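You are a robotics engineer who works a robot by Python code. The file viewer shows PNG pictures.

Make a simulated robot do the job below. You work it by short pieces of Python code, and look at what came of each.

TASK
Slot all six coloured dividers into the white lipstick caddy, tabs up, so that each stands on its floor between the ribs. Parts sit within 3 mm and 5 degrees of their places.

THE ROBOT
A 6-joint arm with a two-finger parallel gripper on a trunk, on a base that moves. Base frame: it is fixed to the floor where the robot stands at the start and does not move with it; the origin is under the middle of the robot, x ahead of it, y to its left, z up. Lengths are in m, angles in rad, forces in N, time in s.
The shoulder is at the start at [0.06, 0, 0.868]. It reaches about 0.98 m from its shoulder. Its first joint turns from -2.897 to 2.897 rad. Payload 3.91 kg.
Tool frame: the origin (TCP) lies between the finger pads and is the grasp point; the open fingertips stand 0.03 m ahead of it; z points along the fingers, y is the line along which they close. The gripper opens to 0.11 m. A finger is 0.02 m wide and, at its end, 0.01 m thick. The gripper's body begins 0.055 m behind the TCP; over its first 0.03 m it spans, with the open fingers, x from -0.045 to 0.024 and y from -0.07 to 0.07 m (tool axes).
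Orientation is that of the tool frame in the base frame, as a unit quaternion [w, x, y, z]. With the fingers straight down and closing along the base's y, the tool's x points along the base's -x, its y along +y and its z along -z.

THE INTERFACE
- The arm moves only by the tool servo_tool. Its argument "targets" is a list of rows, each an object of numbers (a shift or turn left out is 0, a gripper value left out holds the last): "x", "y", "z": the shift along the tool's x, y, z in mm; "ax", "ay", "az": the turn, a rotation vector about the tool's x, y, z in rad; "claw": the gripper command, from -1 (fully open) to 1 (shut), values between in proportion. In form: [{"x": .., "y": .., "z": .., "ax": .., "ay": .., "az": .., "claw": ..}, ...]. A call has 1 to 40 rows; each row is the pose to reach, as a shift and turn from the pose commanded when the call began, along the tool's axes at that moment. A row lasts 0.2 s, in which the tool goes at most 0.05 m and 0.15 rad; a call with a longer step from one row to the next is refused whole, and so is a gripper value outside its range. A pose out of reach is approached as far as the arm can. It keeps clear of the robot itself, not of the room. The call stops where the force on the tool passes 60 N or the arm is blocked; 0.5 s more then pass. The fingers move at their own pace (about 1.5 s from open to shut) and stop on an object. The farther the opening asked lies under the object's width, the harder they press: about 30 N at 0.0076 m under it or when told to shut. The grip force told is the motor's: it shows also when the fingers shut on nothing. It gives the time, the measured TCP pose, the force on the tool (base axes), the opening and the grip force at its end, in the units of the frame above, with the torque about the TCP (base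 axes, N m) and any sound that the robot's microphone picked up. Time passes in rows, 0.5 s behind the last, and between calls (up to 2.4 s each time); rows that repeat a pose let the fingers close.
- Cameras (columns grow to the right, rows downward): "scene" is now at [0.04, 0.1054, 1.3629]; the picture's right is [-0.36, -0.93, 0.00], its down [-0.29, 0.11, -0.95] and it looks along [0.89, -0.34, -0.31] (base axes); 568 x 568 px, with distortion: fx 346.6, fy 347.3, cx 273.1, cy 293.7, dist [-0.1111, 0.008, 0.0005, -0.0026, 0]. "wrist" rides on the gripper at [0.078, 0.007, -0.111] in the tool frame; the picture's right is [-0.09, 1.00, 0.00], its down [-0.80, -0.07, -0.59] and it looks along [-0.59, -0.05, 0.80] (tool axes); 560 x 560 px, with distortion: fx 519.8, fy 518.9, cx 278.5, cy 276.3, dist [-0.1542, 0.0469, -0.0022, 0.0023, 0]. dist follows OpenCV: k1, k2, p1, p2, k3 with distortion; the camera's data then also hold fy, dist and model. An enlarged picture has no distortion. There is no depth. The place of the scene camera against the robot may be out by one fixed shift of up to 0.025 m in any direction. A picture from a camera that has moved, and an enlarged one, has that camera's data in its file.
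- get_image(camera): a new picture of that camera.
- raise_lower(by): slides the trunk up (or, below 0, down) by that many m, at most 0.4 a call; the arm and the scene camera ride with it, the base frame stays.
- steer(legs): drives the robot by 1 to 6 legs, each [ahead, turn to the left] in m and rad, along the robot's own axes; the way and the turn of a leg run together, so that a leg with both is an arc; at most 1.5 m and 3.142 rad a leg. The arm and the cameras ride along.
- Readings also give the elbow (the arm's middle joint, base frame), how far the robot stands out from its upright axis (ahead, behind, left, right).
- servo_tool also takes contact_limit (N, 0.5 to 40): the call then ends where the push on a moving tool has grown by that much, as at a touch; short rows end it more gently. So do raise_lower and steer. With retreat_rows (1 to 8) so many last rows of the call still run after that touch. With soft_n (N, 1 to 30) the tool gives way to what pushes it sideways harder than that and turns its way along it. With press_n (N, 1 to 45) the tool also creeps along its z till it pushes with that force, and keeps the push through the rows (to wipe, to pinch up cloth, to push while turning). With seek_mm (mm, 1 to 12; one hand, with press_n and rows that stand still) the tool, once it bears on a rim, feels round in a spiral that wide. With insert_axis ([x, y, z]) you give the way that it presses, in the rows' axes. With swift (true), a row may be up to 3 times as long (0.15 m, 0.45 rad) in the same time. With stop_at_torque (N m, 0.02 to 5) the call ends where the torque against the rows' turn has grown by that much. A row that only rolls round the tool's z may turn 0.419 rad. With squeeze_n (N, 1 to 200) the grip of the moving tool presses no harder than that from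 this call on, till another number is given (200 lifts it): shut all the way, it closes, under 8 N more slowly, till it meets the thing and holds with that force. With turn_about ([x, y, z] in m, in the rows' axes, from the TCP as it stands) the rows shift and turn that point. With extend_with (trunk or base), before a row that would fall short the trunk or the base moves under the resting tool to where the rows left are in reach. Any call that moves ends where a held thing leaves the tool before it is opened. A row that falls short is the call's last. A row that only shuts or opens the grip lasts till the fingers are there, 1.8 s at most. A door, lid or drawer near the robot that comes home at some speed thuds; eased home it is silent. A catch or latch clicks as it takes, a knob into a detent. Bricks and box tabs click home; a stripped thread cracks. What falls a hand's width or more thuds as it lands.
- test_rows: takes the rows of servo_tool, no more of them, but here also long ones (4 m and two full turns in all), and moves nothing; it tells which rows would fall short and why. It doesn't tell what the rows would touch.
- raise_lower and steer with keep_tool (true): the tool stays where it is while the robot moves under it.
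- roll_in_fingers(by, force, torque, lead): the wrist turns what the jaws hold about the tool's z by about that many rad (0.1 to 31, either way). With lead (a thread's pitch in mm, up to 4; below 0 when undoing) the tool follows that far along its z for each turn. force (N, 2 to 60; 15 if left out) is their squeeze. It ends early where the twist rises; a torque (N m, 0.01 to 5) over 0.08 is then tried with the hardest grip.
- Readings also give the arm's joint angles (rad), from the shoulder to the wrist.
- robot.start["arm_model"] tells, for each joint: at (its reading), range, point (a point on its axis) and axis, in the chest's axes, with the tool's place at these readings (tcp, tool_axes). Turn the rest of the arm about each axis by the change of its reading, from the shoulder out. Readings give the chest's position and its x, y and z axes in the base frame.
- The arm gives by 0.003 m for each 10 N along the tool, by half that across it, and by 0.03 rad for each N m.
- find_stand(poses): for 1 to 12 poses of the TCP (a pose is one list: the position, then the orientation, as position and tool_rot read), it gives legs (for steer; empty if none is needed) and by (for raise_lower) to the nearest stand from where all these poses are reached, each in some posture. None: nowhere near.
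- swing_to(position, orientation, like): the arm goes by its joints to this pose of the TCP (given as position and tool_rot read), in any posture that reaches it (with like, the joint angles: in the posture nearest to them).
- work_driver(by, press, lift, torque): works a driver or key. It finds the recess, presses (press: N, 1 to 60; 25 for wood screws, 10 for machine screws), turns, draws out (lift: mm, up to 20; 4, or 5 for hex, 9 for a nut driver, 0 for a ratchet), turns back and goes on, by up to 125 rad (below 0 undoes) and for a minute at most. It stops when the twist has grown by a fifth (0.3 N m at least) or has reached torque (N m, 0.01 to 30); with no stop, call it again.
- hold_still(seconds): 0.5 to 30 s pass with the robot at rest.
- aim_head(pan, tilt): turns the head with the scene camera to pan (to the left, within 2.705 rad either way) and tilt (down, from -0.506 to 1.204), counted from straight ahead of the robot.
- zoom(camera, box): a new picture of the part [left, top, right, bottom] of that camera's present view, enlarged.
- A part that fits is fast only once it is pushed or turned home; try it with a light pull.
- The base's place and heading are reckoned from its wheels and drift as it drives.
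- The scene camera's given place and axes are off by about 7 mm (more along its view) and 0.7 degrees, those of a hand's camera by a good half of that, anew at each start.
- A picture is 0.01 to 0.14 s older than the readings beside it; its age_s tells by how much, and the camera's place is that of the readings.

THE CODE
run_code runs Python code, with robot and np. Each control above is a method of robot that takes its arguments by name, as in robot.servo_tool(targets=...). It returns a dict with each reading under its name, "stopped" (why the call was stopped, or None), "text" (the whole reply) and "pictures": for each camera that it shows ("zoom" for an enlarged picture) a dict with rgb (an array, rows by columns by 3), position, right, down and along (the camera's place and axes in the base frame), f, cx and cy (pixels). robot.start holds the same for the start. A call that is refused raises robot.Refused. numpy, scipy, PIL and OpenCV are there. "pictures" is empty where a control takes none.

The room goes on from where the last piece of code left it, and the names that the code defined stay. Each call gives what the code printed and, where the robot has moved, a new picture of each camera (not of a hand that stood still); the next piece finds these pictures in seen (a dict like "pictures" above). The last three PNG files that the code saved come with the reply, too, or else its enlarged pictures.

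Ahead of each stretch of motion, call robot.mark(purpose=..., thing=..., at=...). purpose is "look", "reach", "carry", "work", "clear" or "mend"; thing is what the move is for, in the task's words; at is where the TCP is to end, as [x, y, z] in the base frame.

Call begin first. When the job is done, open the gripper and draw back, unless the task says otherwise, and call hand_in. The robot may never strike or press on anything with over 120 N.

Request:
begin()

```text
The code runs in /workdir/runs/start0.
t: 0.0
position: [0.1686, -0.3948, 1.0818]
tool_rot: [-0.001, 0.0, 1.0, 0.0]
ft_force: [-0.4, -0.3, 0.1]
wrist_torque: [-0.02, -0.01, 0.01]
opening: 0.11
grasp_force: 0.0
joint angles: [1.302, 0.0, 0.0, 1.62, 0.0, 1.522, -1.302]
elbow: [0.0707, -0.0367, 1.2684]
trunk travel left (down, up): [-0.293, 0.317]
robot x, y, heading: [-0.0023, 0.002, 0.001]
stands out: [0.26, 0.26, 0.263, 0.465]
chest position: [-0.0004, 0.0002, 0.8671]
chest axes: [[1.0, 0.0001, 0.0], [-0.0001, 1.0, 0.0], [0.0, 0.0, 1.0]]
head pan, tilt: [-0.367, 0.319]
at 0 s; pictures: scene, wrist
```

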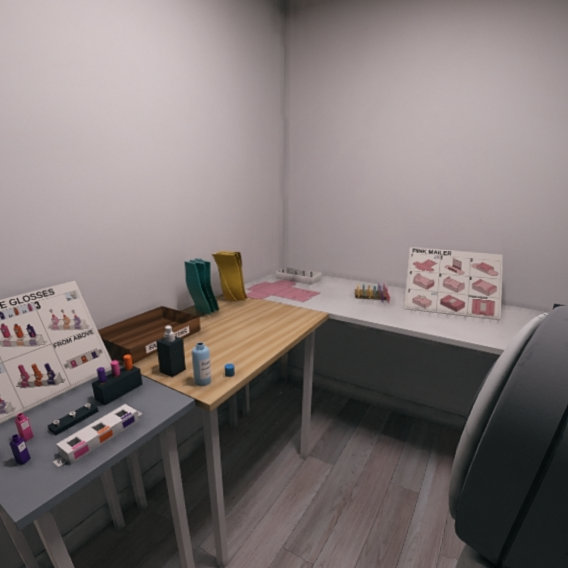

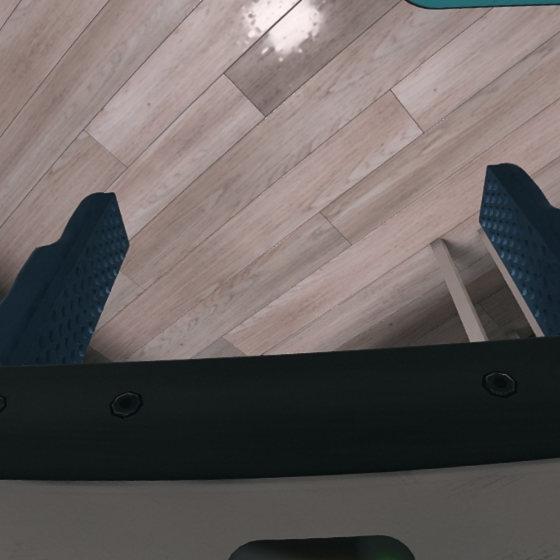

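```python
print(robot.start.keys())
print(robot.start['arm_model'])
s=robot.start['pictures']['scene']
print({k:v for k,v in s.items() if k!='rgb'})
w=robot.start['pictures']['wrist']
print({k:v for k,v in w.items() if k!='rgb'})
z=robot.zoom(camera='scene',box=[240,220,420,340])
z=robot.zoom(camera='scene',box=[265,245,330,310])
z=robot.zoom(camera='scene',box=[340,260,405,325])
print({k:v for k,v in z['pictures']['zoom'].items() if k!='rgb'})
```

```text
dict_keys(['stopped', 'text', 't', 'position', 'tool_rot', 'ft_force', 'wrist_torque', 'opening', 'grasp_force', 'joint angles', 'elbow', 'trunk travel left (down, up)', 'robot x, y, heading', 'stands out', 'chest position', 'chest axes', 'head pan, tilt', 'pictures', 'arm_model'])
{'at': [1.30114, 0.0007, 0.0, 1.61984, 0.0, 1.52123, -1.30132], 'range': [[-2.86234, 2.86234], [-1.46608, 2.05949], [0.0, 0.0], [0.03491, 2.56563], [-2.86234, 2.86234], [-2.00713, 2.00713], [-3.00197, 3.00197]], 'point': [[0.06, 0.0, -0.1598], [0.06, 0.0, 0.0002], [0.06, -0.0001, 0.1202], [0.0702, -0.0367, 0.4001], [0.1022, -0.1525, 0.432], [0.1691, -0.3947, 0.4195], [0.1691, -0.3947, 0.3495]], 'axis': [[0.0, 0.0, -1.0], [0.9639, 0.2663, 0.0], [0.0, 0.0, 0.0], [0.9639, 0.2663, 0.0], [0.266, -0.9627, -0.0497], [0.9639, 0.2663, -0.0001], [-0.0001, 0.0001, -1.0]], 'slides': [False, False, False, False, False, False, False], 'tcp': [0.1691, -0.3947, 0.2145], 'tool_axes': [[-1.0, -0.0001, 0.0001], [-0.0001, 1.0, 0.0001], [-0.0001, 0.0001, -1.0]]}
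{'position': array([0.04  , 0.1054, 1.3629]), 'right': array([-0.3577, -0.9338,  0.    ]), 'down': array([-0.2927,  0.1121, -0.9496]), 'along': array([ 0.8868, -0.3396, -0.3135]), 'f': 346.6, 'cx': 273.1, 'cy': 293.7, 'fy': 347.3, 'dist': array([-0.1111,  0.008 ,  0.0005, -0.0026,  0.    ]), 'model': 'radial', 'age_s': 0.031}
{'position': array([ 0.09  , -0.385 ,  1.1941]), 'right': array([ 8.86e-02,  9.96e-01, -5.00e-04]), 'down': array([ 0.8007, -0.0709,  0.5947]), 'along': array([ 0.5923, -0.0531, -0.804 ]), 'f': 519.8, 'cx': 278.5, 'cy': 276.3, 'fy': 518.9, 'dist': array([-0.1542,  0.0469, -0.0022,  0.0023,  0.    ]), 'model': 'radial', 'age_s': 0.03}
{'position': array([0.04  , 0.1054, 1.3629]), 'right': array([-0.3577, -0.9338,  0.    ]), 'down': array([-0.2927,  0.1121, -0.9496]), 'along': array([ 0.8868, -0.3396, -0.3135]), 'f': 2918.6, 'cx': -566.3, 'cy': 294.5, 'age_s': 0.031}
at 0 s; pictures: 002_zoom.png, 003_zoom.png, 004_zoom.png
```

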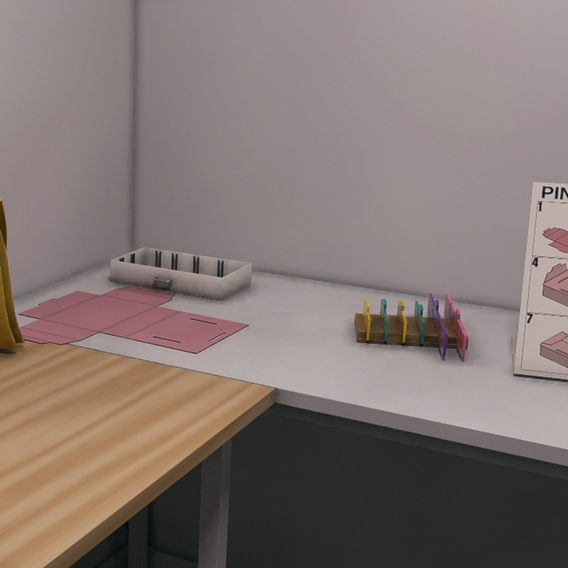

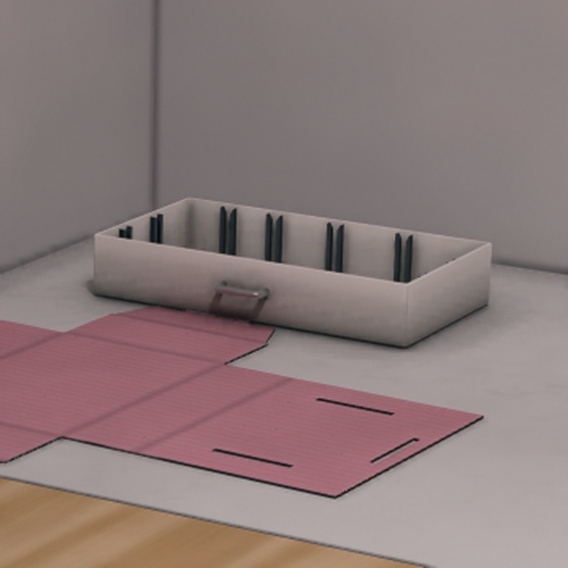

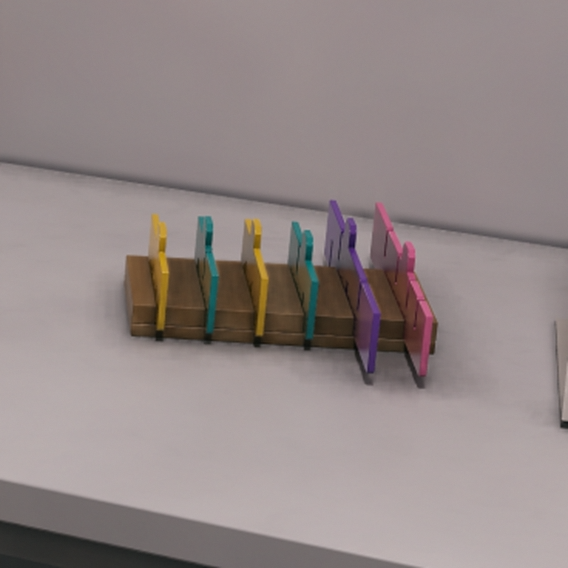

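```python
import cv2
from PIL import Image
from scipy.spatial.transform import Rotation as Rot
def ray(p,u,v):
    fy=p.get('fy',p['f'])
    K=np.array([[p['f'],0,p['cx']],[0,fy,p['cy']],[0,0,1.]])
    d=p.get('dist',None)
    d=np.zeros(5) if d is None else np.array(d,float)
    xy=cv2.undistortPointsIter(np.array([[[u,v]]],float),K,d,None,None,(3,50,1e-9))[0,0]
    r=np.array(p['right'])*xy[0]+np.array(p['down'])*xy[1]+np.array(p['along'])
    return np.array(p['position']),r/np.linalg.norm(r)
def onz(p,u,v,z):
    o,r=ray(p,u,v); return o+r*(z-o[2])/r[2]
def proj(p,P):
    P=np.atleast_2d(P)-np.array(p['position'])
    c=np.stack([P@np.array(p['right']),P@np.array(p['down']),P@np.array(p['along'])],1)
    fy=p.get('fy',p['f'])
    K=np.array([[p['f'],0,p['cx']],[0,fy,p['cy']],[0,0,1.]])
    d=p.get('dist',None)
    d=np.zeros(5) if d is None else np.array(d,float)
    return cv2.projectPoints(c.reshape(-1,1,3),np.zeros(3),np.zeros(3),K,d)[0].reshape(-1,2)
s0=robot.start['pictures']['scene']
print('leg foot',onz(s0,305,456,0),onz(s0,222,563,0))
for z in (0.70,0.72,0.75,0.78):
    print(z,[onz(s0,*uv,z).round(3) for uv in [(328,315),(211,405),(500,351),(195,402),(17,522),(298,279),(372,297),(330,276),(540,308),(405,310),(500,320)]])
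z1=robot.zoom(camera='scene',box=[280,290,460,470])
z2=robot.zoom(camera='scene',box=[390,220,530,360])
```

```text
leg foot [ 1.30240043 -0.55857523  0.        ] [ 0.89761817 -0.01599984  0.        ]
0.7 [array([ 1.487, -0.752,  0.7  ]), array([ 0.953, -0.037,  0.7  ]), array([ 0.85 , -1.236,  0.7  ]), array([0.985, 0.007, 0.7  ]), array([0.666, 0.447, 0.7  ]), array([ 2.159, -0.893,  0.7  ]), array([ 1.644, -1.144,  0.7  ]), array([ 2.149, -1.144,  0.7  ]), array([ 1.111, -1.977,  0.7  ]), array([ 1.396, -1.182,  0.7  ]), array([ 1.087, -1.562,  0.7  ])]
0.72 [array([ 1.443, -0.726,  0.72 ]), array([ 0.925, -0.033,  0.72 ]), array([ 0.826, -1.196,  0.72 ]), array([0.957, 0.01 , 0.72 ]), array([0.647, 0.436, 0.72 ]), array([ 2.095, -0.863,  0.72 ]), array([ 1.596, -1.106,  0.72 ]), array([ 2.086, -1.107,  0.72 ]), array([ 1.078, -1.914,  0.72 ]), array([ 1.355, -1.143,  0.72 ]), array([ 1.055, -1.512,  0.72 ])]
0.75 [array([ 1.378, -0.688,  0.75 ]), array([ 0.884, -0.026,  0.75 ]), array([ 0.789, -1.135,  0.75 ]), array([0.914, 0.015, 0.75 ]), array([0.619, 0.421, 0.75 ]), array([ 1.999, -0.818,  0.75 ]), array([ 1.523, -1.05 ,  0.75 ]), array([ 1.99, -1.05,  0.75]), array([ 1.03, -1.82,  0.75]), array([ 1.294, -1.085,  0.75 ]), array([ 1.008, -1.436,  0.75 ])]
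0.78 [array([ 1.312, -0.649,  0.78 ]), array([ 0.843, -0.02 ,  0.78 ]), array([ 0.752, -1.074,  0.78 ]), array([0.871, 0.019, 0.78 ]), array([0.591, 0.405, 0.78 ]), array([ 1.903, -0.772,  0.78 ]), array([ 1.451, -0.993,  0.78 ]), array([ 1.895, -0.993,  0.78 ]), array([ 0.981, -1.725,  0.78 ]), array([ 1.232, -1.026,  0.78 ]), array([ 0.96 , -1.361,  0.78 ])]
at 0 s; pictures: 005_zoom.png, 006_zoom.png
```

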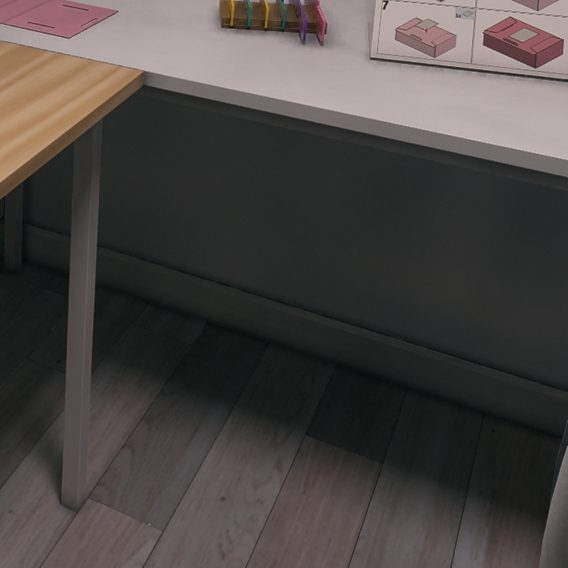

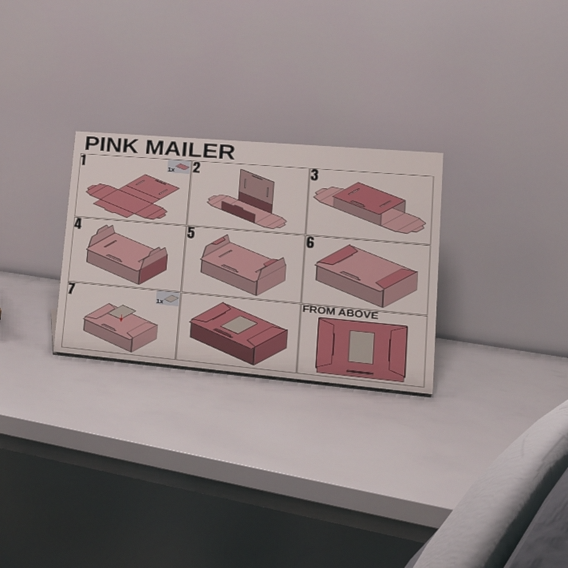

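```python
for z in (0.74,0.76,0.78):
    print(z,[onz(s0,*uv,z).round(3) for uv in [(311.3,284.7),(275.6,278.5),(321,279.9),(355,298.3),(389.7,300.3)]])
def q_down(yaw):
    # tool y along (-sin,cos); tool x = -(cos,sin)
    R=Rot.from_euler('z',yaw)*Rot.from_quat([0,1,0,0])
    x,y,z,w=R.as_quat(); return [w,x,y,z]
print(robot.find_stand(poses=[[1.9,-0.78,0.85]+q_down(-0.6),[1.48,-1.02,0.85]+q_down(-0.6)]))
z1=robot.zoom(camera='scene',box=[160,230,340,410])
```

```text
0.74 [array([ 1.884, -0.856,  0.74 ]), array([ 2.095, -0.699,  0.74 ]), array([ 1.958, -0.965,  0.74 ]), array([ 1.563, -0.965,  0.74 ]), array([ 1.465, -1.127,  0.74 ])]
0.76 [array([ 1.824, -0.825,  0.76 ]), array([ 2.029, -0.673,  0.76 ]), array([ 1.897, -0.93 ,  0.76 ]), array([ 1.515, -0.931,  0.76 ]), array([ 1.419, -1.088,  0.76 ])]
0.78 [array([ 1.765, -0.794,  0.78 ]), array([ 1.963, -0.648,  0.78 ]), array([ 1.835, -0.896,  0.78 ]), array([ 1.466, -0.896,  0.78 ]), array([ 1.373, -1.048,  0.78 ])]
{'stopped': None, 'text': 'legs: None\nby: None', 'legs': None, 'by': None, 'pictures': {}}
at 0 s; pictures: scene, wrist, 008_zoom.png
```

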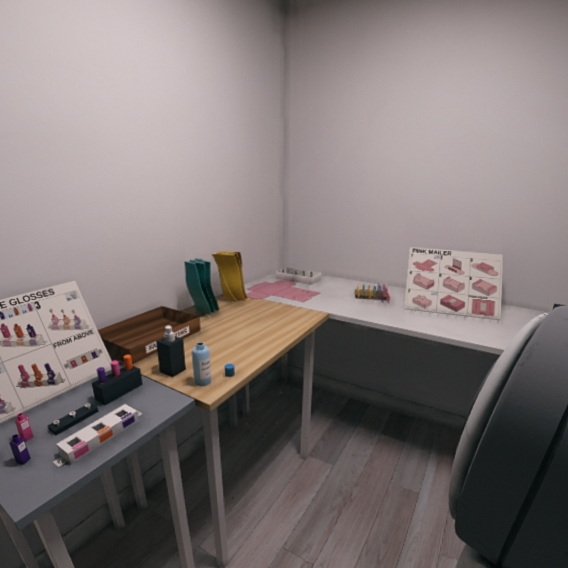

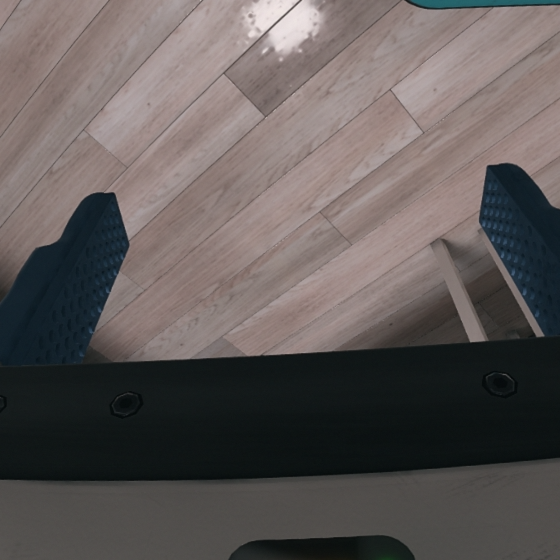

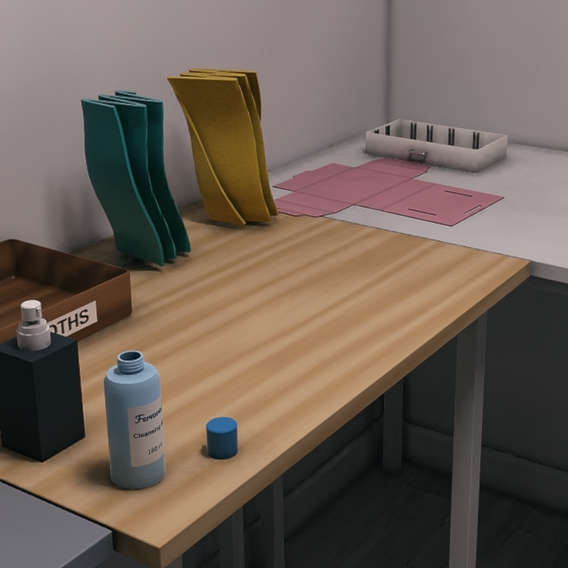

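```python
robot.mark(purpose='look',thing='way to the lipstick caddy',at=[0.1686,-0.3948,1.0818])
r=robot.aim_head(pan=-0.2,tilt=1.1)
print(r['text'])
s1=r['pictures'].get('scene')
for x in (0.9,1.0,1.1,1.3):
    print(x,robot.find_stand(poses=[[x,0,0.85]+q_down(0)])['text'])
```

```text
t: 1.5
position: [0.1686, -0.3948, 1.0818]
tool_rot: [-0.001, 0.0, 1.0, 0.0]
ft_force: [-0.4, -0.6, 0.2]
wrist_torque: [0.01, 0.0, 0.0]
opening: 0.11
grasp_force: 0.2
joint angles: [1.302, 0.0, 0.0, 1.62, 0.0, 1.522, -1.302]
elbow: [0.0707, -0.0367, 1.2684]
trunk travel left (down, up): [-0.293, 0.317]
robot x, y, heading: [-0.0023, 0.002, 0.001]
stands out: [0.26, 0.26, 0.263, 0.465]
chest position: [-0.0004, 0.0002, 0.8671]
chest axes: [[1.0, 0.0001, 0.0], [-0.0001, 1.0, 0.0], [0.0, 0.0, 1.0]]
head pan, tilt: [-0.202, 1.098]
0.9 legs: [[0.225, 0.0]]
by: 0.1
1.0 legs: [[0.375, 0.0]]
by: 0.0
1.1 legs: [[0.45, 0.0]]
by: 0.0
1.3 legs: [[0.0, -0.426], [0.9062, 0.0], [0.0, 0.426]]
by: 0.0
at 2 s; pictures: scene, wrist
```

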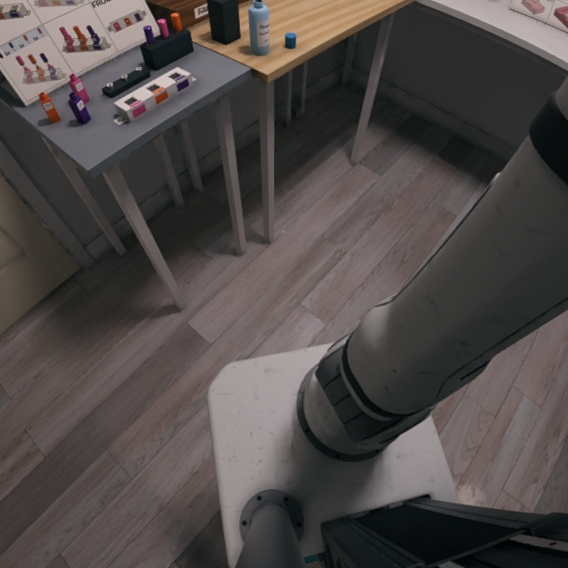

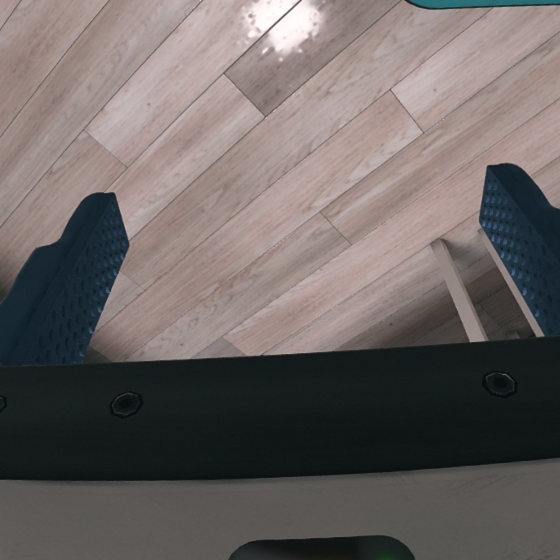

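```python
s1=seen['scene']
print({k:v for k,v in s1.items() if k!='rgb'})
for z in (0.62,0.66,0.70):
    print(z,[onz(s1,*uv,z).round(3) for uv in [(232,362),(208,392),(330,344),(433,420),(458,500),(228,560),(345,410),(270,520),(322,522),(430,495)]])
print('feet',[onz(s1,*uv,0).round(3) for uv in [(353,165),(268,242),(240,254),(181,309),(344,84),(288,125),(301,117)]])
def tri(obs):
    A=np.zeros((3,3));b=np.zeros(3)
    for p,uv in obs:
        o,r=ray(p,*uv);M=np.eye(3)-np.outer(r,r);A+=M;b+=M@o
    return np.linalg.solve(A,b)
for z in (0.74,0.76,0.78):
    print(z,[onz(s1,*uv,z).round(3) for uv in [(268,76),(252,68),(88,168),(560,57)]])
w0=seen['wrist']
for z in (0.1,0.2,0.3,0.4):
    print(z,[onz(w0,*uv,z).round(3) for uv in [(405,0),(425,9),(558,4)]])
z=robot.zoom(camera='scene',box=[180,280,468,568])
z=robot.zoom(camera='scene',box=[220,0,480,260])
z=robot.zoom(camera='wrist',box=[380,0,560,180])
```

```text
{'position': array([3.0000e-04, 1.3430e-01, 1.2795e+00]), 'right': array([-0.2007, -0.9797,  0.    ]), 'down': array([-0.872 ,  0.1786, -0.4557]), 'along': array([ 0.4464, -0.0914, -0.8901]), 'f': 346.6, 'cx': 273.1, 'cy': 293.7, 'fy': 347.3, 'dist': array([-0.1111,  0.008 ,  0.0005, -0.0026,  0.    ]), 'model': 'radial', 'age_s': 0.022}
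0.62 [array([0.201, 0.175, 0.62 ]), array([0.152, 0.228, 0.62 ]), array([ 0.198, -0.022,  0.62 ]), array([ 0.012, -0.174,  0.62 ]), array([-0.13, -0.17,  0.62]), array([-0.128,  0.234,  0.62 ]), array([ 0.067, -0.016,  0.62 ]), array([-0.082,  0.156,  0.62 ]), array([-0.103,  0.072,  0.62 ]), array([-0.108, -0.123,  0.62 ])]
0.66 [array([0.189, 0.173, 0.66 ]), array([0.143, 0.223, 0.66 ]), array([ 0.186, -0.013,  0.66 ]), array([ 0.011, -0.155,  0.66 ]), array([-0.122, -0.152,  0.66 ]), array([-0.12 ,  0.228,  0.66 ]), array([ 0.063, -0.007,  0.66 ]), array([-0.077,  0.154,  0.66 ]), array([-0.097,  0.075,  0.66 ]), array([-0.102, -0.108,  0.66 ])]
0.7 [array([0.176, 0.17 , 0.7  ]), array([0.134, 0.217, 0.7  ]), array([ 0.174, -0.003,  0.7  ]), array([ 0.01 , -0.137,  0.7  ]), array([-0.114, -0.133,  0.7  ]), array([-0.112,  0.222,  0.7  ]), array([0.059, 0.002, 0.7  ]), array([-0.072,  0.153,  0.7  ]), array([-0.091,  0.079,  0.7  ]), array([-0.095, -0.092,  0.7  ])]
feet [array([ 1.303, -0.563,  0.   ]), array([ 0.902, -0.027,  0.   ]), array([0.864, 0.107, 0.   ]), array([0.649, 0.385, 0.   ]), array([ 2.041, -0.755,  0.   ]), array([ 1.688, -0.3  ,  0.   ]), array([ 1.747, -0.392,  0.   ])]
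0.74 [array([ 0.936, -0.044,  0.74 ]), array([ 0.987, -0.008,  0.74 ]), array([0.67 , 0.426, 0.74 ]), array([ 1.008, -1.144,  0.74 ])]
0.76 [array([ 0.901, -0.037,  0.76 ]), array([ 0.95 , -0.003,  0.76 ]), array([0.645, 0.416, 0.76 ]), array([ 0.97 , -1.096,  0.76 ])]
0.78 [array([ 0.866, -0.031,  0.78 ]), array([0.913, 0.003, 0.78 ]), array([0.62 , 0.405, 0.78 ]), array([ 0.933, -1.049,  0.78 ])]
0.1 [array([ 0.252, -0.154,  0.1  ]), array([ 0.271, -0.114,  0.1  ]), array([0.272, 0.157, 0.1  ])]
0.2 [array([ 0.237, -0.175,  0.2  ]), array([ 0.254, -0.138,  0.2  ]), array([0.256, 0.107, 0.2  ])]
0.3 [array([ 0.222, -0.196,  0.3  ]), array([ 0.238, -0.163,  0.3  ]), array([0.239, 0.058, 0.3  ])]
0.4 [array([ 0.207, -0.217,  0.4  ]), array([ 0.221, -0.188,  0.4  ]), array([0.222, 0.008, 0.4  ])]
at 2 s; pictures: 016_zoom.png, 017_zoom.png, 018_zoom.png
```

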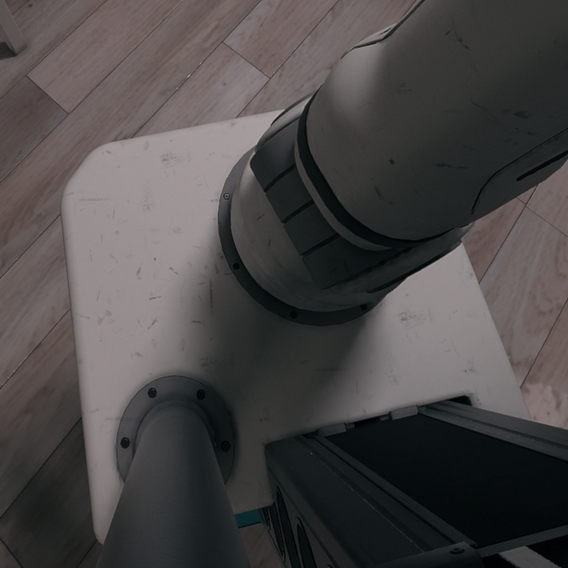

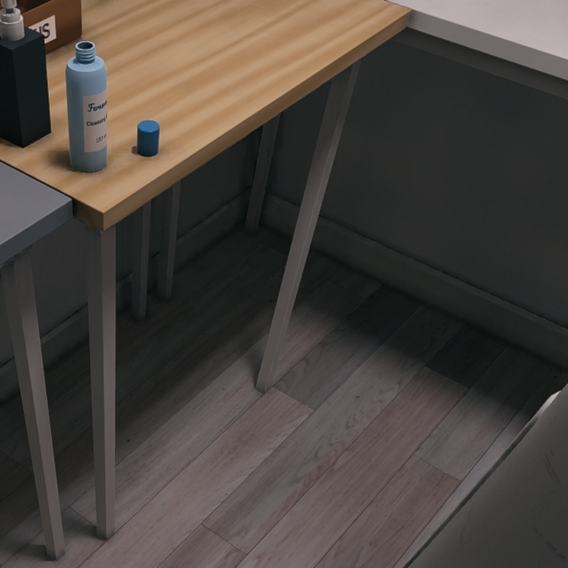

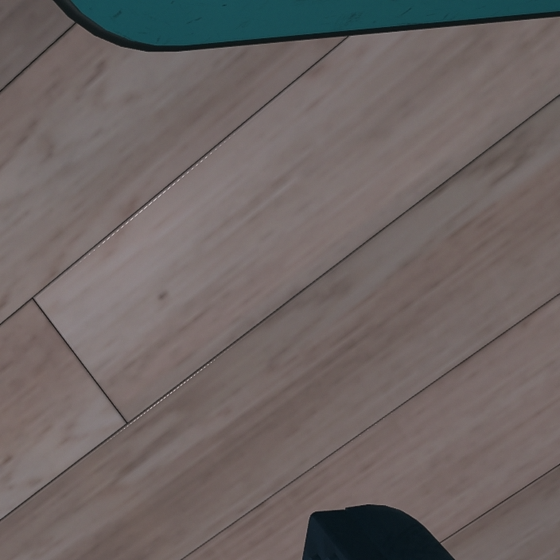

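```python
def end_of(legs,x=0,y=0,h=0):
    for a,t in legs:
        if abs(t)<1e-6: x+=a*np.cos(h);y+=a*np.sin(h)
        else:
            R=a/t;x+=R*(np.sin(h+t)-np.sin(h));y-=R*(np.cos(h+t)-np.cos(h));h+=t
    return np.array([x,y,h])
H0=np.arctan2(-0.563+0.027,1.303-0.902);print(H0)
U=np.array([np.cos(H0),np.sin(H0),0]);V=np.array([-np.sin(H0),np.cos(H0),0])
def uv(P): P=np.array(P);return np.array([P[:2]@U[:2],P[:2]@V[:2]])
import time
for P in [(1.43,-0.97),(1.6,-0.85),(1.7,-0.82),(1.8,-0.8),(1.9,-0.77)]:
    t=time.time()
    r=robot.find_stand(poses=[[P[0],P[1],0.86]+q_down(H0)])
    print(P,uv(P).round(3),r['legs'],r['by'],time.time()-t)
    if r['legs'] is not None:
        e=end_of(r['legs']);print('   ',e.round(3),uv(e).round(3))
print(uv((1.303,-0.563)),uv((0.902,-0.027)),uv((2.041,-0.755)),uv((1.688,-0.3)),uv((1.747,-0.392)))
for z in (0.76,0.78,0.80):
    print(z,[uv(onz(s0,*p,z)).round(3) for p in [(328,315),(211,405),(500,351),(311.3,284.7),(275.6,278.5),(321,279.9),(355,298.3),(389.7,300.3),(330,276)]])
```

```text
-0.9284903175222724
(1.43, -0.97) [1.633 0.564] [[0.0, -0.738], [1.115, 0.0], [0.0, 0.738]] 0.0 0.23999953269958496
    [ 0.825 -0.75   0.   ] [1.095 0.211]
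(1.6, -0.85) [1.639 0.772] [[0.0, -0.606], [1.1859, 0.0], [0.0, 0.606]] 0.0 0.2848687171936035
    [ 0.975 -0.675  0.   ] [1.125 0.376]
(1.7, -0.82) [1.675 0.87 ] [[0.0, -0.667], [1.3353, 0.0], [0.0, 0.405]] 0.0 0.35675978660583496
    [ 1.049 -0.826 -0.262] [1.29  0.345]
(1.8, -0.8) [1.719 0.962] [[0.0, -0.667], [1.3353, 0.0], [0.0, 0.405]] 0.3 0.2568778991699219
    [ 1.049 -0.826 -0.262] [1.29  0.345]
(1.9, -0.77) [1.755 1.06 ] None None 0.2545909881591797
[1.23135705 0.7060721 ] [0.56195658 0.7060721 ] [1.82718872 1.18198452] [1.25140036 1.17189638] [1.36040984 1.16402666]
0.76 [array([1.352, 0.682]), array([0.541, 0.682]), array([ 1.358, -0.046]), array([1.753, 0.967]), array([1.755, 1.221]), array([1.881, 0.961]), array([1.653, 0.655]), array([1.721, 0.485]), array([1.999, 0.95 ])]
0.78 [array([1.306, 0.662]), array([0.521, 0.663]), array([ 1.311, -0.041]), array([1.693, 0.938]), array([1.694, 1.184]), array([1.817, 0.933]), array([1.596, 0.637]), array([1.662, 0.472]), array([1.93 , 0.922])]
0.8 [array([1.259, 0.643]), array([0.501, 0.643]), array([ 1.264, -0.036]), array([1.633, 0.909]), array([1.634, 1.146]), array([1.752, 0.904]), array([1.539, 0.618]), array([1.603, 0.459]), array([1.862, 0.894])]
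at 2 s; pictures: scene, wrist
```

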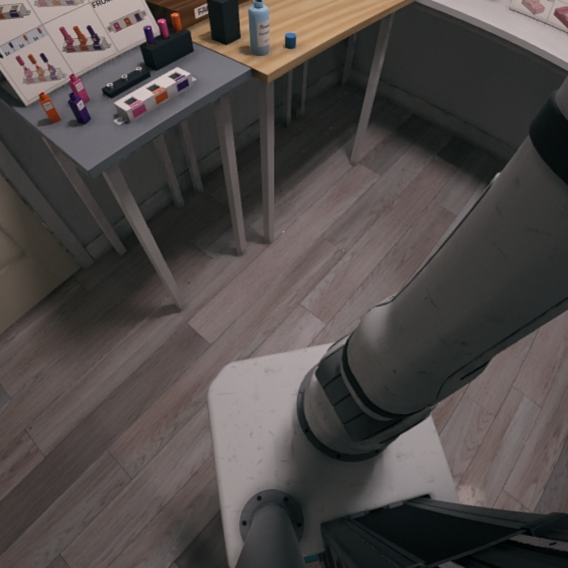

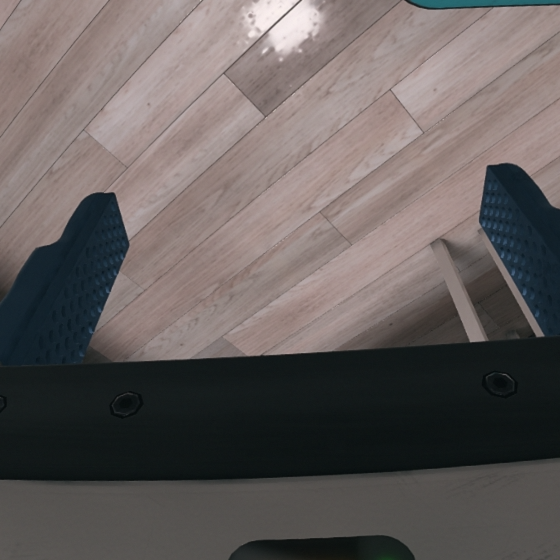

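```python
legs=[[0.386,-0.728],[0.62,0.0]]
e=end_of(legs);print(e,uv(e),e[2]-H0)
c,s_=np.cos(e[2]),np.sin(e[2])
at=[e[0]+c*0.1686+s_*0.3948,e[1]+s_*0.1686-c*0.3948,1.0818]
robot.mark(purpose='reach',thing='dividers and lipstick caddy',at=at)
r=robot.steer(legs=legs)
print(r['text'])
r=robot.aim_head(pan=0.2,tilt=0.75)
print(r['text'])
```

```text
[ 0.81563068 -0.54694152 -0.728     ] [0.92654334 0.32544717] 0.20049031752227242
t: 8.2
position: [0.6947, -0.9611, 1.0818]
tool_rot: [0.0, 0.348, 0.938, -0.001]
ft_force: [0.9, -0.4, -0.2]
wrist_torque: [0.02, -0.04, -0.01]
opening: 0.11
grasp_force: 0.3
joint angles: [1.3, 0.0, 0.0, 1.621, 0.0, 1.52, -1.302]
elbow: [0.8535, -0.6248, 1.2664]
trunk travel left (down, up): [-0.293, 0.317]
robot x, y, heading: [0.8228, -0.5535, -0.711]
stands out: [0.26, 0.26, 0.263, 0.465]
chest position: [0.8245, -0.5502, 0.8677]
chest axes: [[0.7579, -0.6523, -0.0003], [0.6523, 0.7579, 0.0], [0.0003, -0.0002, 1.0]]
head pan, tilt: [-0.202, 1.098]
t: 9.4
position: [0.6943, -0.9608, 1.0818]
tool_rot: [0.0, 0.348, 0.938, -0.001]
ft_force: [-0.1, 0.4, 0.4]
wrist_torque: [0.01, 0.01, 0.01]
opening: 0.11
grasp_force: 0.0
joint angles: [1.3, 0.0, 0.0, 1.621, 0.0, 1.52, -1.3]
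elbow: [0.855, -0.6245, 1.2699]
trunk travel left (down, up): [-0.293, 0.317]
robot x, y, heading: [0.8227, -0.5535, -0.711]
stands out: [0.26, 0.26, 0.263, 0.465]
chest position: [0.8243, -0.5501, 0.8677]
chest axes: [[0.7577, -0.6526, 0.0], [0.6526, 0.7577, 0.0], [0.0, 0.0, 1.0]]
head pan, tilt: [0.199, 0.752]
at 9 s; pictures: scene, wrist
```

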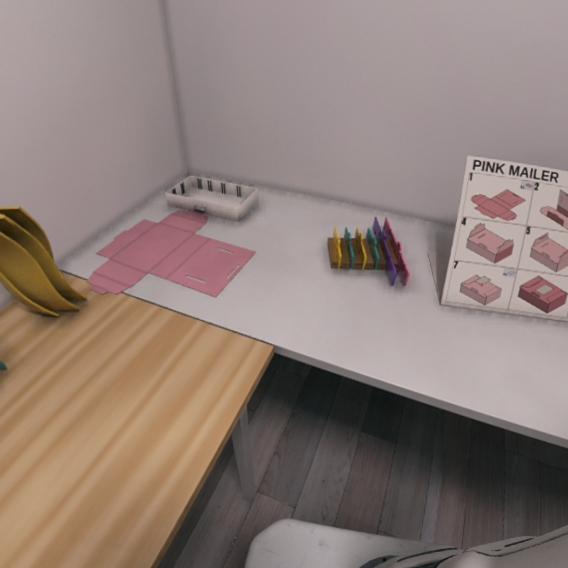

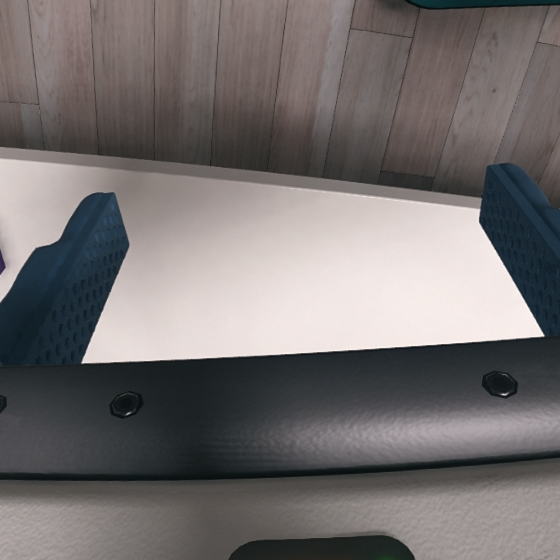

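```python
s2=seen['scene'];w2=seen['wrist']
print({k:v for k,v in s2.items() if k!='rgb'})
def Z(cam,cx,cy,h):
    return robot.zoom(camera=cam,box=[cx-h,cy-h,cx+h,cy+h])['pictures']['zoom']
zc2=Z('scene',212,198,52); zr2=Z('scene',368,252,50); zl2=Z('scene',255,420,95)
```

```text
{'position': array([ 0.9578, -0.4398,  1.3119]), 'right': array([-0.4901, -0.8717,  0.    ]), 'down': array([-0.5956,  0.3349, -0.7301]), 'along': array([ 0.6365, -0.3578, -0.6833]), 'f': 346.6, 'cx': 273.1, 'cy': 293.7, 'fy': 347.3, 'dist': array([-0.1111,  0.008 ,  0.0005, -0.0026,  0.    ]), 'model': 'radial', 'age_s': 0.032}
at 9 s; pictures: 028_zoom.png, 029_zoom.png, 030_zoom.png
```

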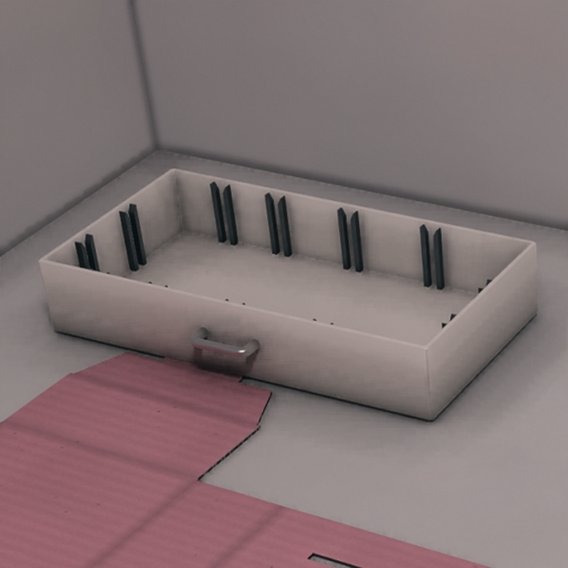

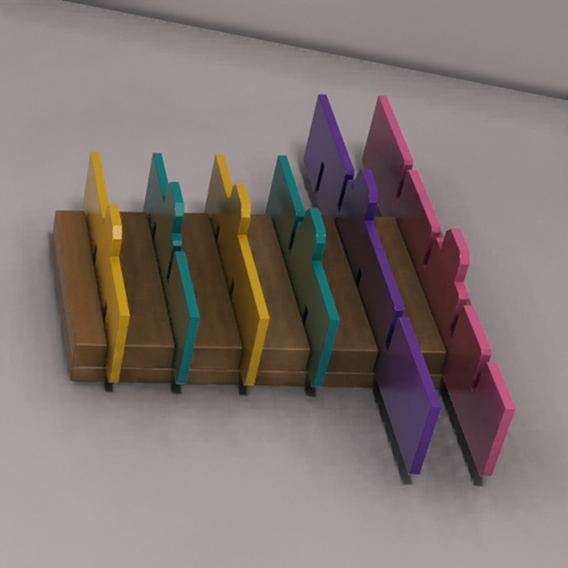

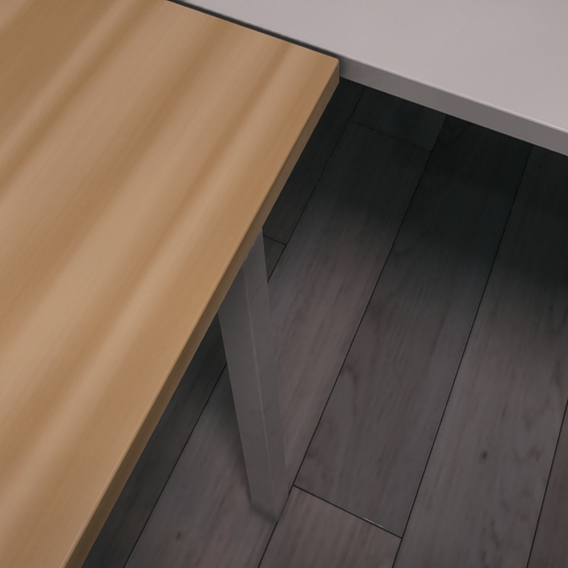

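```python
zr2a=Z('scene',352,250,24); zr2b=Z('scene',390,252,38)
robot.mark(purpose='reach',thing='dividers and lipstick caddy',at=[0.694,-0.961,1.32])
r=robot.raise_lower(by=0.24)
print(r['text'])
s3=robot.get_image(camera='scene')['pictures']['scene']
a=proj(s3,onz(s2,212,198,0.8))[0];b=proj(s3,onz(s2,368,252,0.8))[0]
print(a,b)
zc3=Z('scene',int(a[0]),int(a[1]),48); zr3=Z('scene',int(b[0]),int(b[1]),42)
```

```text
t: 12.8
position: [0.6967, -0.9594, 1.3203]
tool_rot: [0.0, 0.348, 0.938, -0.001]
ft_force: [-0.5, 0.7, 0.3]
wrist_torque: [0.04, -0.01, -0.02]
opening: 0.11
grasp_force: 0.0
joint angles: [1.302, 0.002, 0.0, 1.621, 0.0, 1.52, -1.302]
elbow: [0.8553, -0.6249, 1.5076]
trunk travel left (down, up): [-0.533, 0.077]
robot x, y, heading: [0.8227, -0.5535, -0.711]
stands out: [0.26, 0.26, 0.263, 0.465]
chest position: [0.8237, -0.5506, 1.1064]
chest axes: [[0.7577, -0.6526, 0.0], [0.6526, 0.7577, 0.0], [0.0, 0.0, 1.0]]
head pan, tilt: [0.199, 0.752]
[219.75378586 259.23448014] [353.21461495 317.37605926]
at 13 s; pictures: scene, wrist, 032_zoom.png, 035_zoom.png, 036_zoom.png
```

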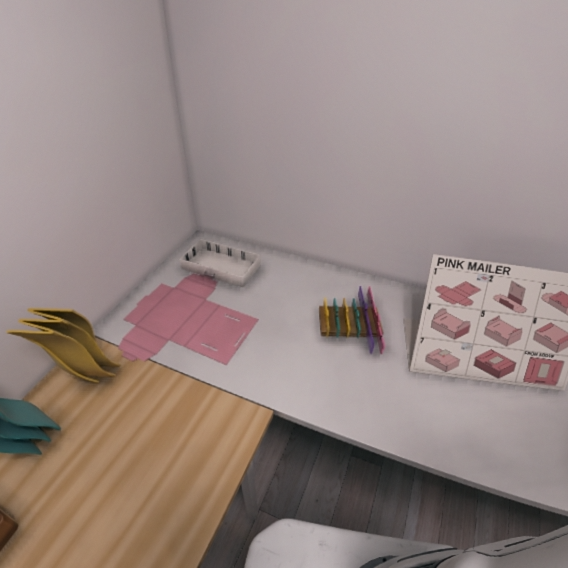

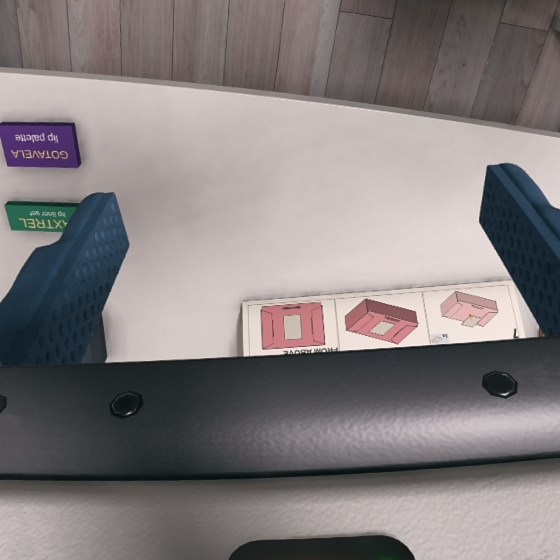

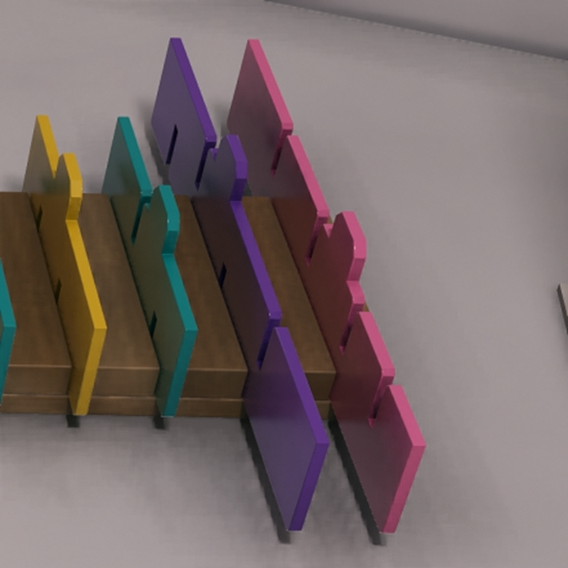

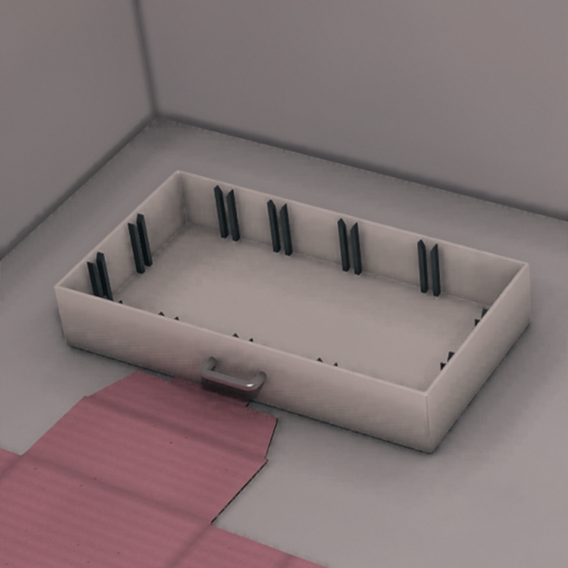

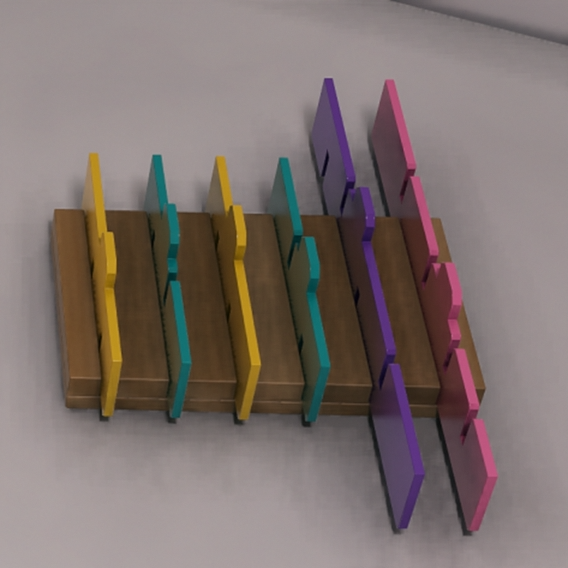

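```python
np.set_printoptions(suppress=True,precision=4,linewidth=160)
def uvz(P): return np.array([*uv(P),P[2]])
def T(pa,pb,a,b,name=''):
    P=tri([(pa,a),(pb,b)]);e=np.linalg.norm(proj(pa,P)[0]-a)
    print(name,P,uvz(P),round(e,1));return P
C={}
for n,a,b in [('FL',(39,261),(54,286)),('BL',(174,168),(178,170)),('BR',(536,241),(529,263)),('FR',(428,348),(427,394)),('FRb',(430,420),(431,453)),('FLb',(55,330),(68,344)),
  ('r1a',(213,182),(217,185)),('r1b',(228,184),(232,189)),('r2a',(268,193),(271,200)),('r2b',(283,195),(286,203)),('r3a',(340,208),(341,218)),('r3b',(356,211),(356,222)),('r4a',(422,225),(421,239)),('r4b',(439,228),(436,243)),
  ('l1a',(77,242),(88,262)),('l1b',(90,234),(101,252)),('l2a',(121,211),(129,222)),('l2b',(133,203),(141,213))]:
    C[n]=T(zc2,zc3,a,b,n)
D={}
for n,a,b in [('y1f',(95,152),(93,154)),('y1n',(124,317),(116,360)),('t1f',(157,153),(156,155)),('t1n',(194,318),(185,363)),('y2f',(220,155),(220,157)),('y2n',(264,319),(255,365)),('t2f',(282,156),(283,158)),('t2n',(334,320),(324,368)),('puf',(323,95),(328,78)),('pun',(435,407),(420,473)),('pif',(383,96),(390,80)),('pin',(510,408),(493,476)),('pinb',(488,474),(474,529)),('punb',(415,472),(403,527)),('rackNL',(71,380),(66,406))]:
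    D[n]=T(zr2,zr3,a,b,n)
T(s2,s3,(273,346),(272,411),'corner');T(s2,s3,(441,304),(411,372),'sign bl');T(s2,s3,(468,156),(433,255),'sign tl');T(s2,s3,(216,297),(226,364),'mailer')
print(uv(onz(zl2,277,522,0)),uv(onz(zl2,252,508,0)),uv(onz(zl2,288,497,0)))
```

```text
FL [ 1.9087 -0.6172  0.8525] [1.6376 1.1586 0.8525] 0.7
BL [ 1.9813 -0.7192  0.8543] [1.7628 1.1556 0.8543] 0.9
BR [ 1.7922 -0.8604  0.8555] [1.7626 0.9196 0.8555] 0.7
FR [ 1.7185 -0.7603  0.8535] [1.6382 0.9205 0.8535] 1.1
FRb [ 1.7162 -0.7582  0.8138] [1.6352 0.92   0.8138] 0.4
FLb [ 1.9047 -0.6166  0.8133] [1.6348 1.1557 0.8133] 0.4
r1a [ 1.9601 -0.7353  0.8505] [1.763  1.129  0.8505] 0.4
r1b [ 1.9488 -0.7407  0.8526] [1.7605 1.1167 0.8526] 0.3
r2a [ 1.9275 -0.757   0.852 ] [1.7608 1.0899 0.852 ] 0.2
r2b [ 1.9193 -0.7632  0.8527] [1.7608 1.0796 0.8527] 0.0
r3a [ 1.8919 -0.7866  0.8507] [1.7631 1.0436 0.8507] 0.1
r3b [ 1.8834 -0.7927  0.851 ] [1.763  1.0332 0.851 ] 0.4
r4a [ 1.8504 -0.8189  0.8502] [1.7642 0.9911 0.8502] 0.2
r4b [ 1.8421 -0.8251  0.8504] [1.7642 0.9807 0.8504] 0.5
l1a [ 1.9217 -0.6419  0.8519] [1.6652 1.1542 0.8519] 1.3
l1b [ 1.927  -0.6513  0.8522] [1.6759 1.1528 0.8522] 0.7
l2a [ 1.9494 -0.6761  0.8507] [1.7092 1.156  0.8507] 0.8
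l2b [ 1.9523 -0.6846  0.8524] [1.7177 1.1531 0.8524] 0.5
y1f [ 1.5168 -0.928   0.856 ] [1.6517 0.6586 0.856 ] 0.9
y1n [ 1.4165 -0.868   0.8521] [1.5436 0.6142 0.8521] 0.8
t1f [ 1.5029 -0.9521  0.8557] [1.6627 0.633  0.8557] 0.8
t1n [ 1.4001 -0.8901  0.8543] [1.5514 0.5879 0.8543] 1.0
y2f [ 1.4885 -0.9765  0.855 ] [1.6736 0.607  0.855 ] 0.7
y2n [ 1.385  -0.9134  0.8551] [1.5611 0.5618 0.8551] 0.7
t2f [ 1.4747 -1.0006  0.8546] [1.6846 0.5814 0.8546] 0.6
t2n [ 1.3688 -0.9352  0.8571] [1.5688 0.5359 0.8571] 0.7
puf [ 1.5066 -1.0531  0.8541] [1.7458 0.5755 0.8541] 1.0
pun [ 1.3111 -0.9348  0.8541] [1.5339 0.4898 0.8541] 0.1
pif [ 1.4913 -1.0763  0.8547] [1.7552 0.5494 0.8547] 0.5
pin [ 1.2951 -0.9568  0.8562] [1.5419 0.4639 0.8562] 0.1
pinb [ 1.2946 -0.9565  0.8233] [1.5414 0.4636 0.8233] 0.7
punb [ 1.3093 -0.9326  0.8233] [1.5311 0.4897 0.8233] 0.2
rackNL [ 1.4326 -0.8593  0.8116] [1.5463 0.6324 0.8116] 0.7
corner [ 1.299  -0.6302  0.8175] [1.2827 0.6626 0.8175] 0.6
sign bl [ 1.2143 -0.9827  0.8238] [1.5143 0.3836 0.8238] 1.0
sign tl [ 1.3317 -1.0827  1.0762] [1.6647 0.4177 1.0762] 0.2
mailer [ 1.4787 -0.5933  0.8069] [1.3608 0.8286 0.8069] 0.4
[1.2124 0.7076] [1.2134 0.7415] [1.2414 0.7072]
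at 13 s; pictures: none, as the robot has not moved
```

```python
AM=robot.start['arm_model']
def fk(q,links=False):
    R=np.eye(3);t=np.zeros(3);pts=[]
    for i in range(7):
        a=np.array(AM['axis'][i]);p=np.array(AM['point'][i])
        pts.append(R@p+t)
        if np.linalg.norm(a)<.5: continue
        Ri=Rot.from_rotvec(a/np.linalg.norm(a)*(q[i]-AM['at'][i])).as_matrix()
        t=t+R@(p-Ri@p);R=R@Ri
    P=R@np.array(AM['tcp'])+t;Rt=R@np.array(AM['tool_axes']).T
    return (P,Rt,pts) if links else (P,Rt)
def Rq(q): return Rot.from_quat([q[1],q[2],q[3],q[0]]).as_matrix()
def qR(R): x,y,z,w=Rot.from_matrix(R).as_quat();return [w,x,y,z]
last=r
def rowto(P0,R0,P,R,claw=None):
    d=R0.T@(np.array(P)-P0)*1000;a=Rot.from_matrix(R0.T@R).as_rotvec()
    o=dict(x=float(d[0]),y=float(d[1]),z=float(d[2]),ax=float(a[0]),ay=float(a[1]),az=float(a[2]))
    if claw is not None:o['claw']=float(claw)
    return o
P0=np.array(last['position']);R0=Rq(last['tool_rot'])
Cp=np.array(last['chest position']);CR=np.array(last['chest axes']).T
print(CR@fk(last['joint angles'])[0]+Cp,P0)
def onplane(p,u,v,P,n):
    o,r=ray(p,u,v);return o+r*((np.array(P)-o)@n)/(r@n)
def along(name,pts,p):
    a,b=D[name+'n'],D[name+'f'];d=b-a;d[2]=0;L=np.linalg.norm(d);d/=L
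    print(name,round(L,4),[round(float((onz(p,*q,0.855)-onz(p,*proj(p,a)[0],0.855))@d),4) for q in pts])
along('pi',[(476,420),(457,347),(437,262),(415,172),(390,80)],zr3)
along('pu',[(393,362),(352,183),(328,78)],zr3)
along('t1',[(174,278),(156,155)],zr3);along('t2',[(299,240),(283,158)],zr3)
Rb=np.array([[0,0,1.],[0,1,0],[-1,0,0]]).T # z back
Rb=np.stack([[0,0,1.],[0,1,0],[-1,0,0]],1)
for dz in (-0.25,-0.30,-0.35,-0.42):
    rows=[rowto(P0,R0,Cp+CR@[0.5,0,0.0],R0),rowto(P0,R0,Cp+CR@[0.35,0,dz],CR@Rb)]+[rowto(P0,R0,Cp+CR@[x,0,dz],CR@Rb) for x in (0.28,0.24,0.2,0.16,0.12,0.08,0.04,0.0,-0.04)]
    print(dz,robot.test_rows(targets=rows)['text'])
a=Z('scene',338,318,22)
```

```text
[ 0.6938 -0.9602  1.3199] [ 0.6967 -0.9594  1.3203]
pi 0.2298 [0.0277, 0.0659, 0.1135, 0.168, 0.2285]
pu 0.2286 [0.0564, 0.1596, 0.2284]
t1 0.1201 [0.047, 0.1215]
t2 0.1244 [0.0718, 0.1222]
-0.25 would fall short: row 5, 6, 7, 8, 9, 10, 11 (row 5: the arm would meet the robot's body; short by 0.006 m and 0.0 rad; no clear posture reaches the last pose from here; it does with the base -0.2 m ahead and 0.0 to the left and the trunk moved by -0.15; with extend_with the robot looks for a place from which the rows are in reach)
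-0.3 would fall short: row 9, 10, 11 (row 9: the arm would meet the robot's body; short by 0.029 m and 0.0 rad; no clear posture reaches the last pose from here; it does with the base -0.2 m ahead and 0.0 to the left; it does with the tool turned by [0.349, 0.401, 0.0] rad about the base axes; with extend_with the robot looks for a place from which the rows are in reach)
-0.35 would fall short: row 9, 10, 11 (row 9: the arm would meet the robot's body; short by 0.019 m and 0.0 rad; the last pose is in reach with the trunk moved by 0.05 m; with extend_with the robot looks for a place from which the rows are in reach)
-0.42 every row is in reach
at 13 s; pictures: scene, wrist, 042_zoom.png
```

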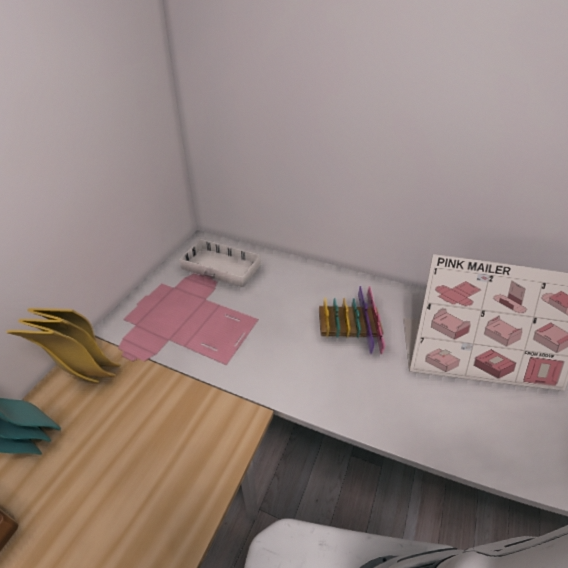

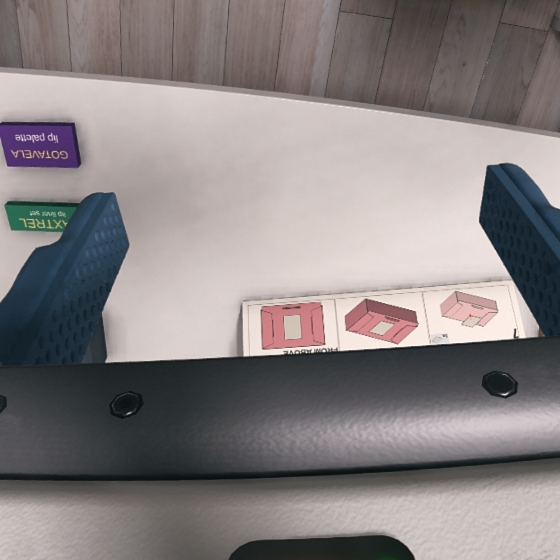

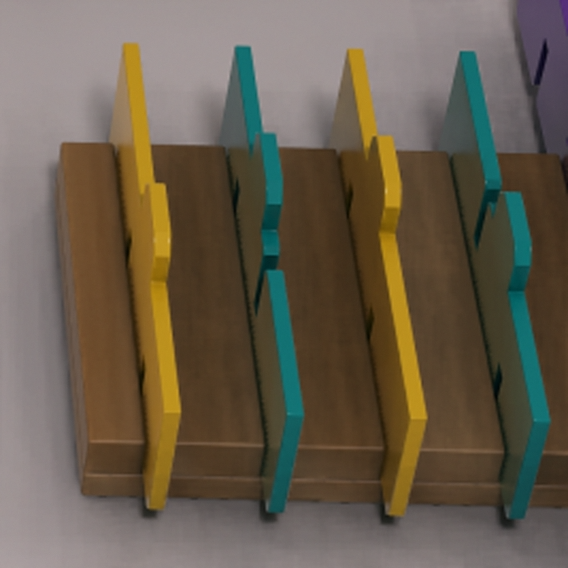

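View /workdir/runs/start0/031_zoom.png

```text
The path /workdir/runs/start0/031_zoom.png does not exist. Please provide a valid path.
```

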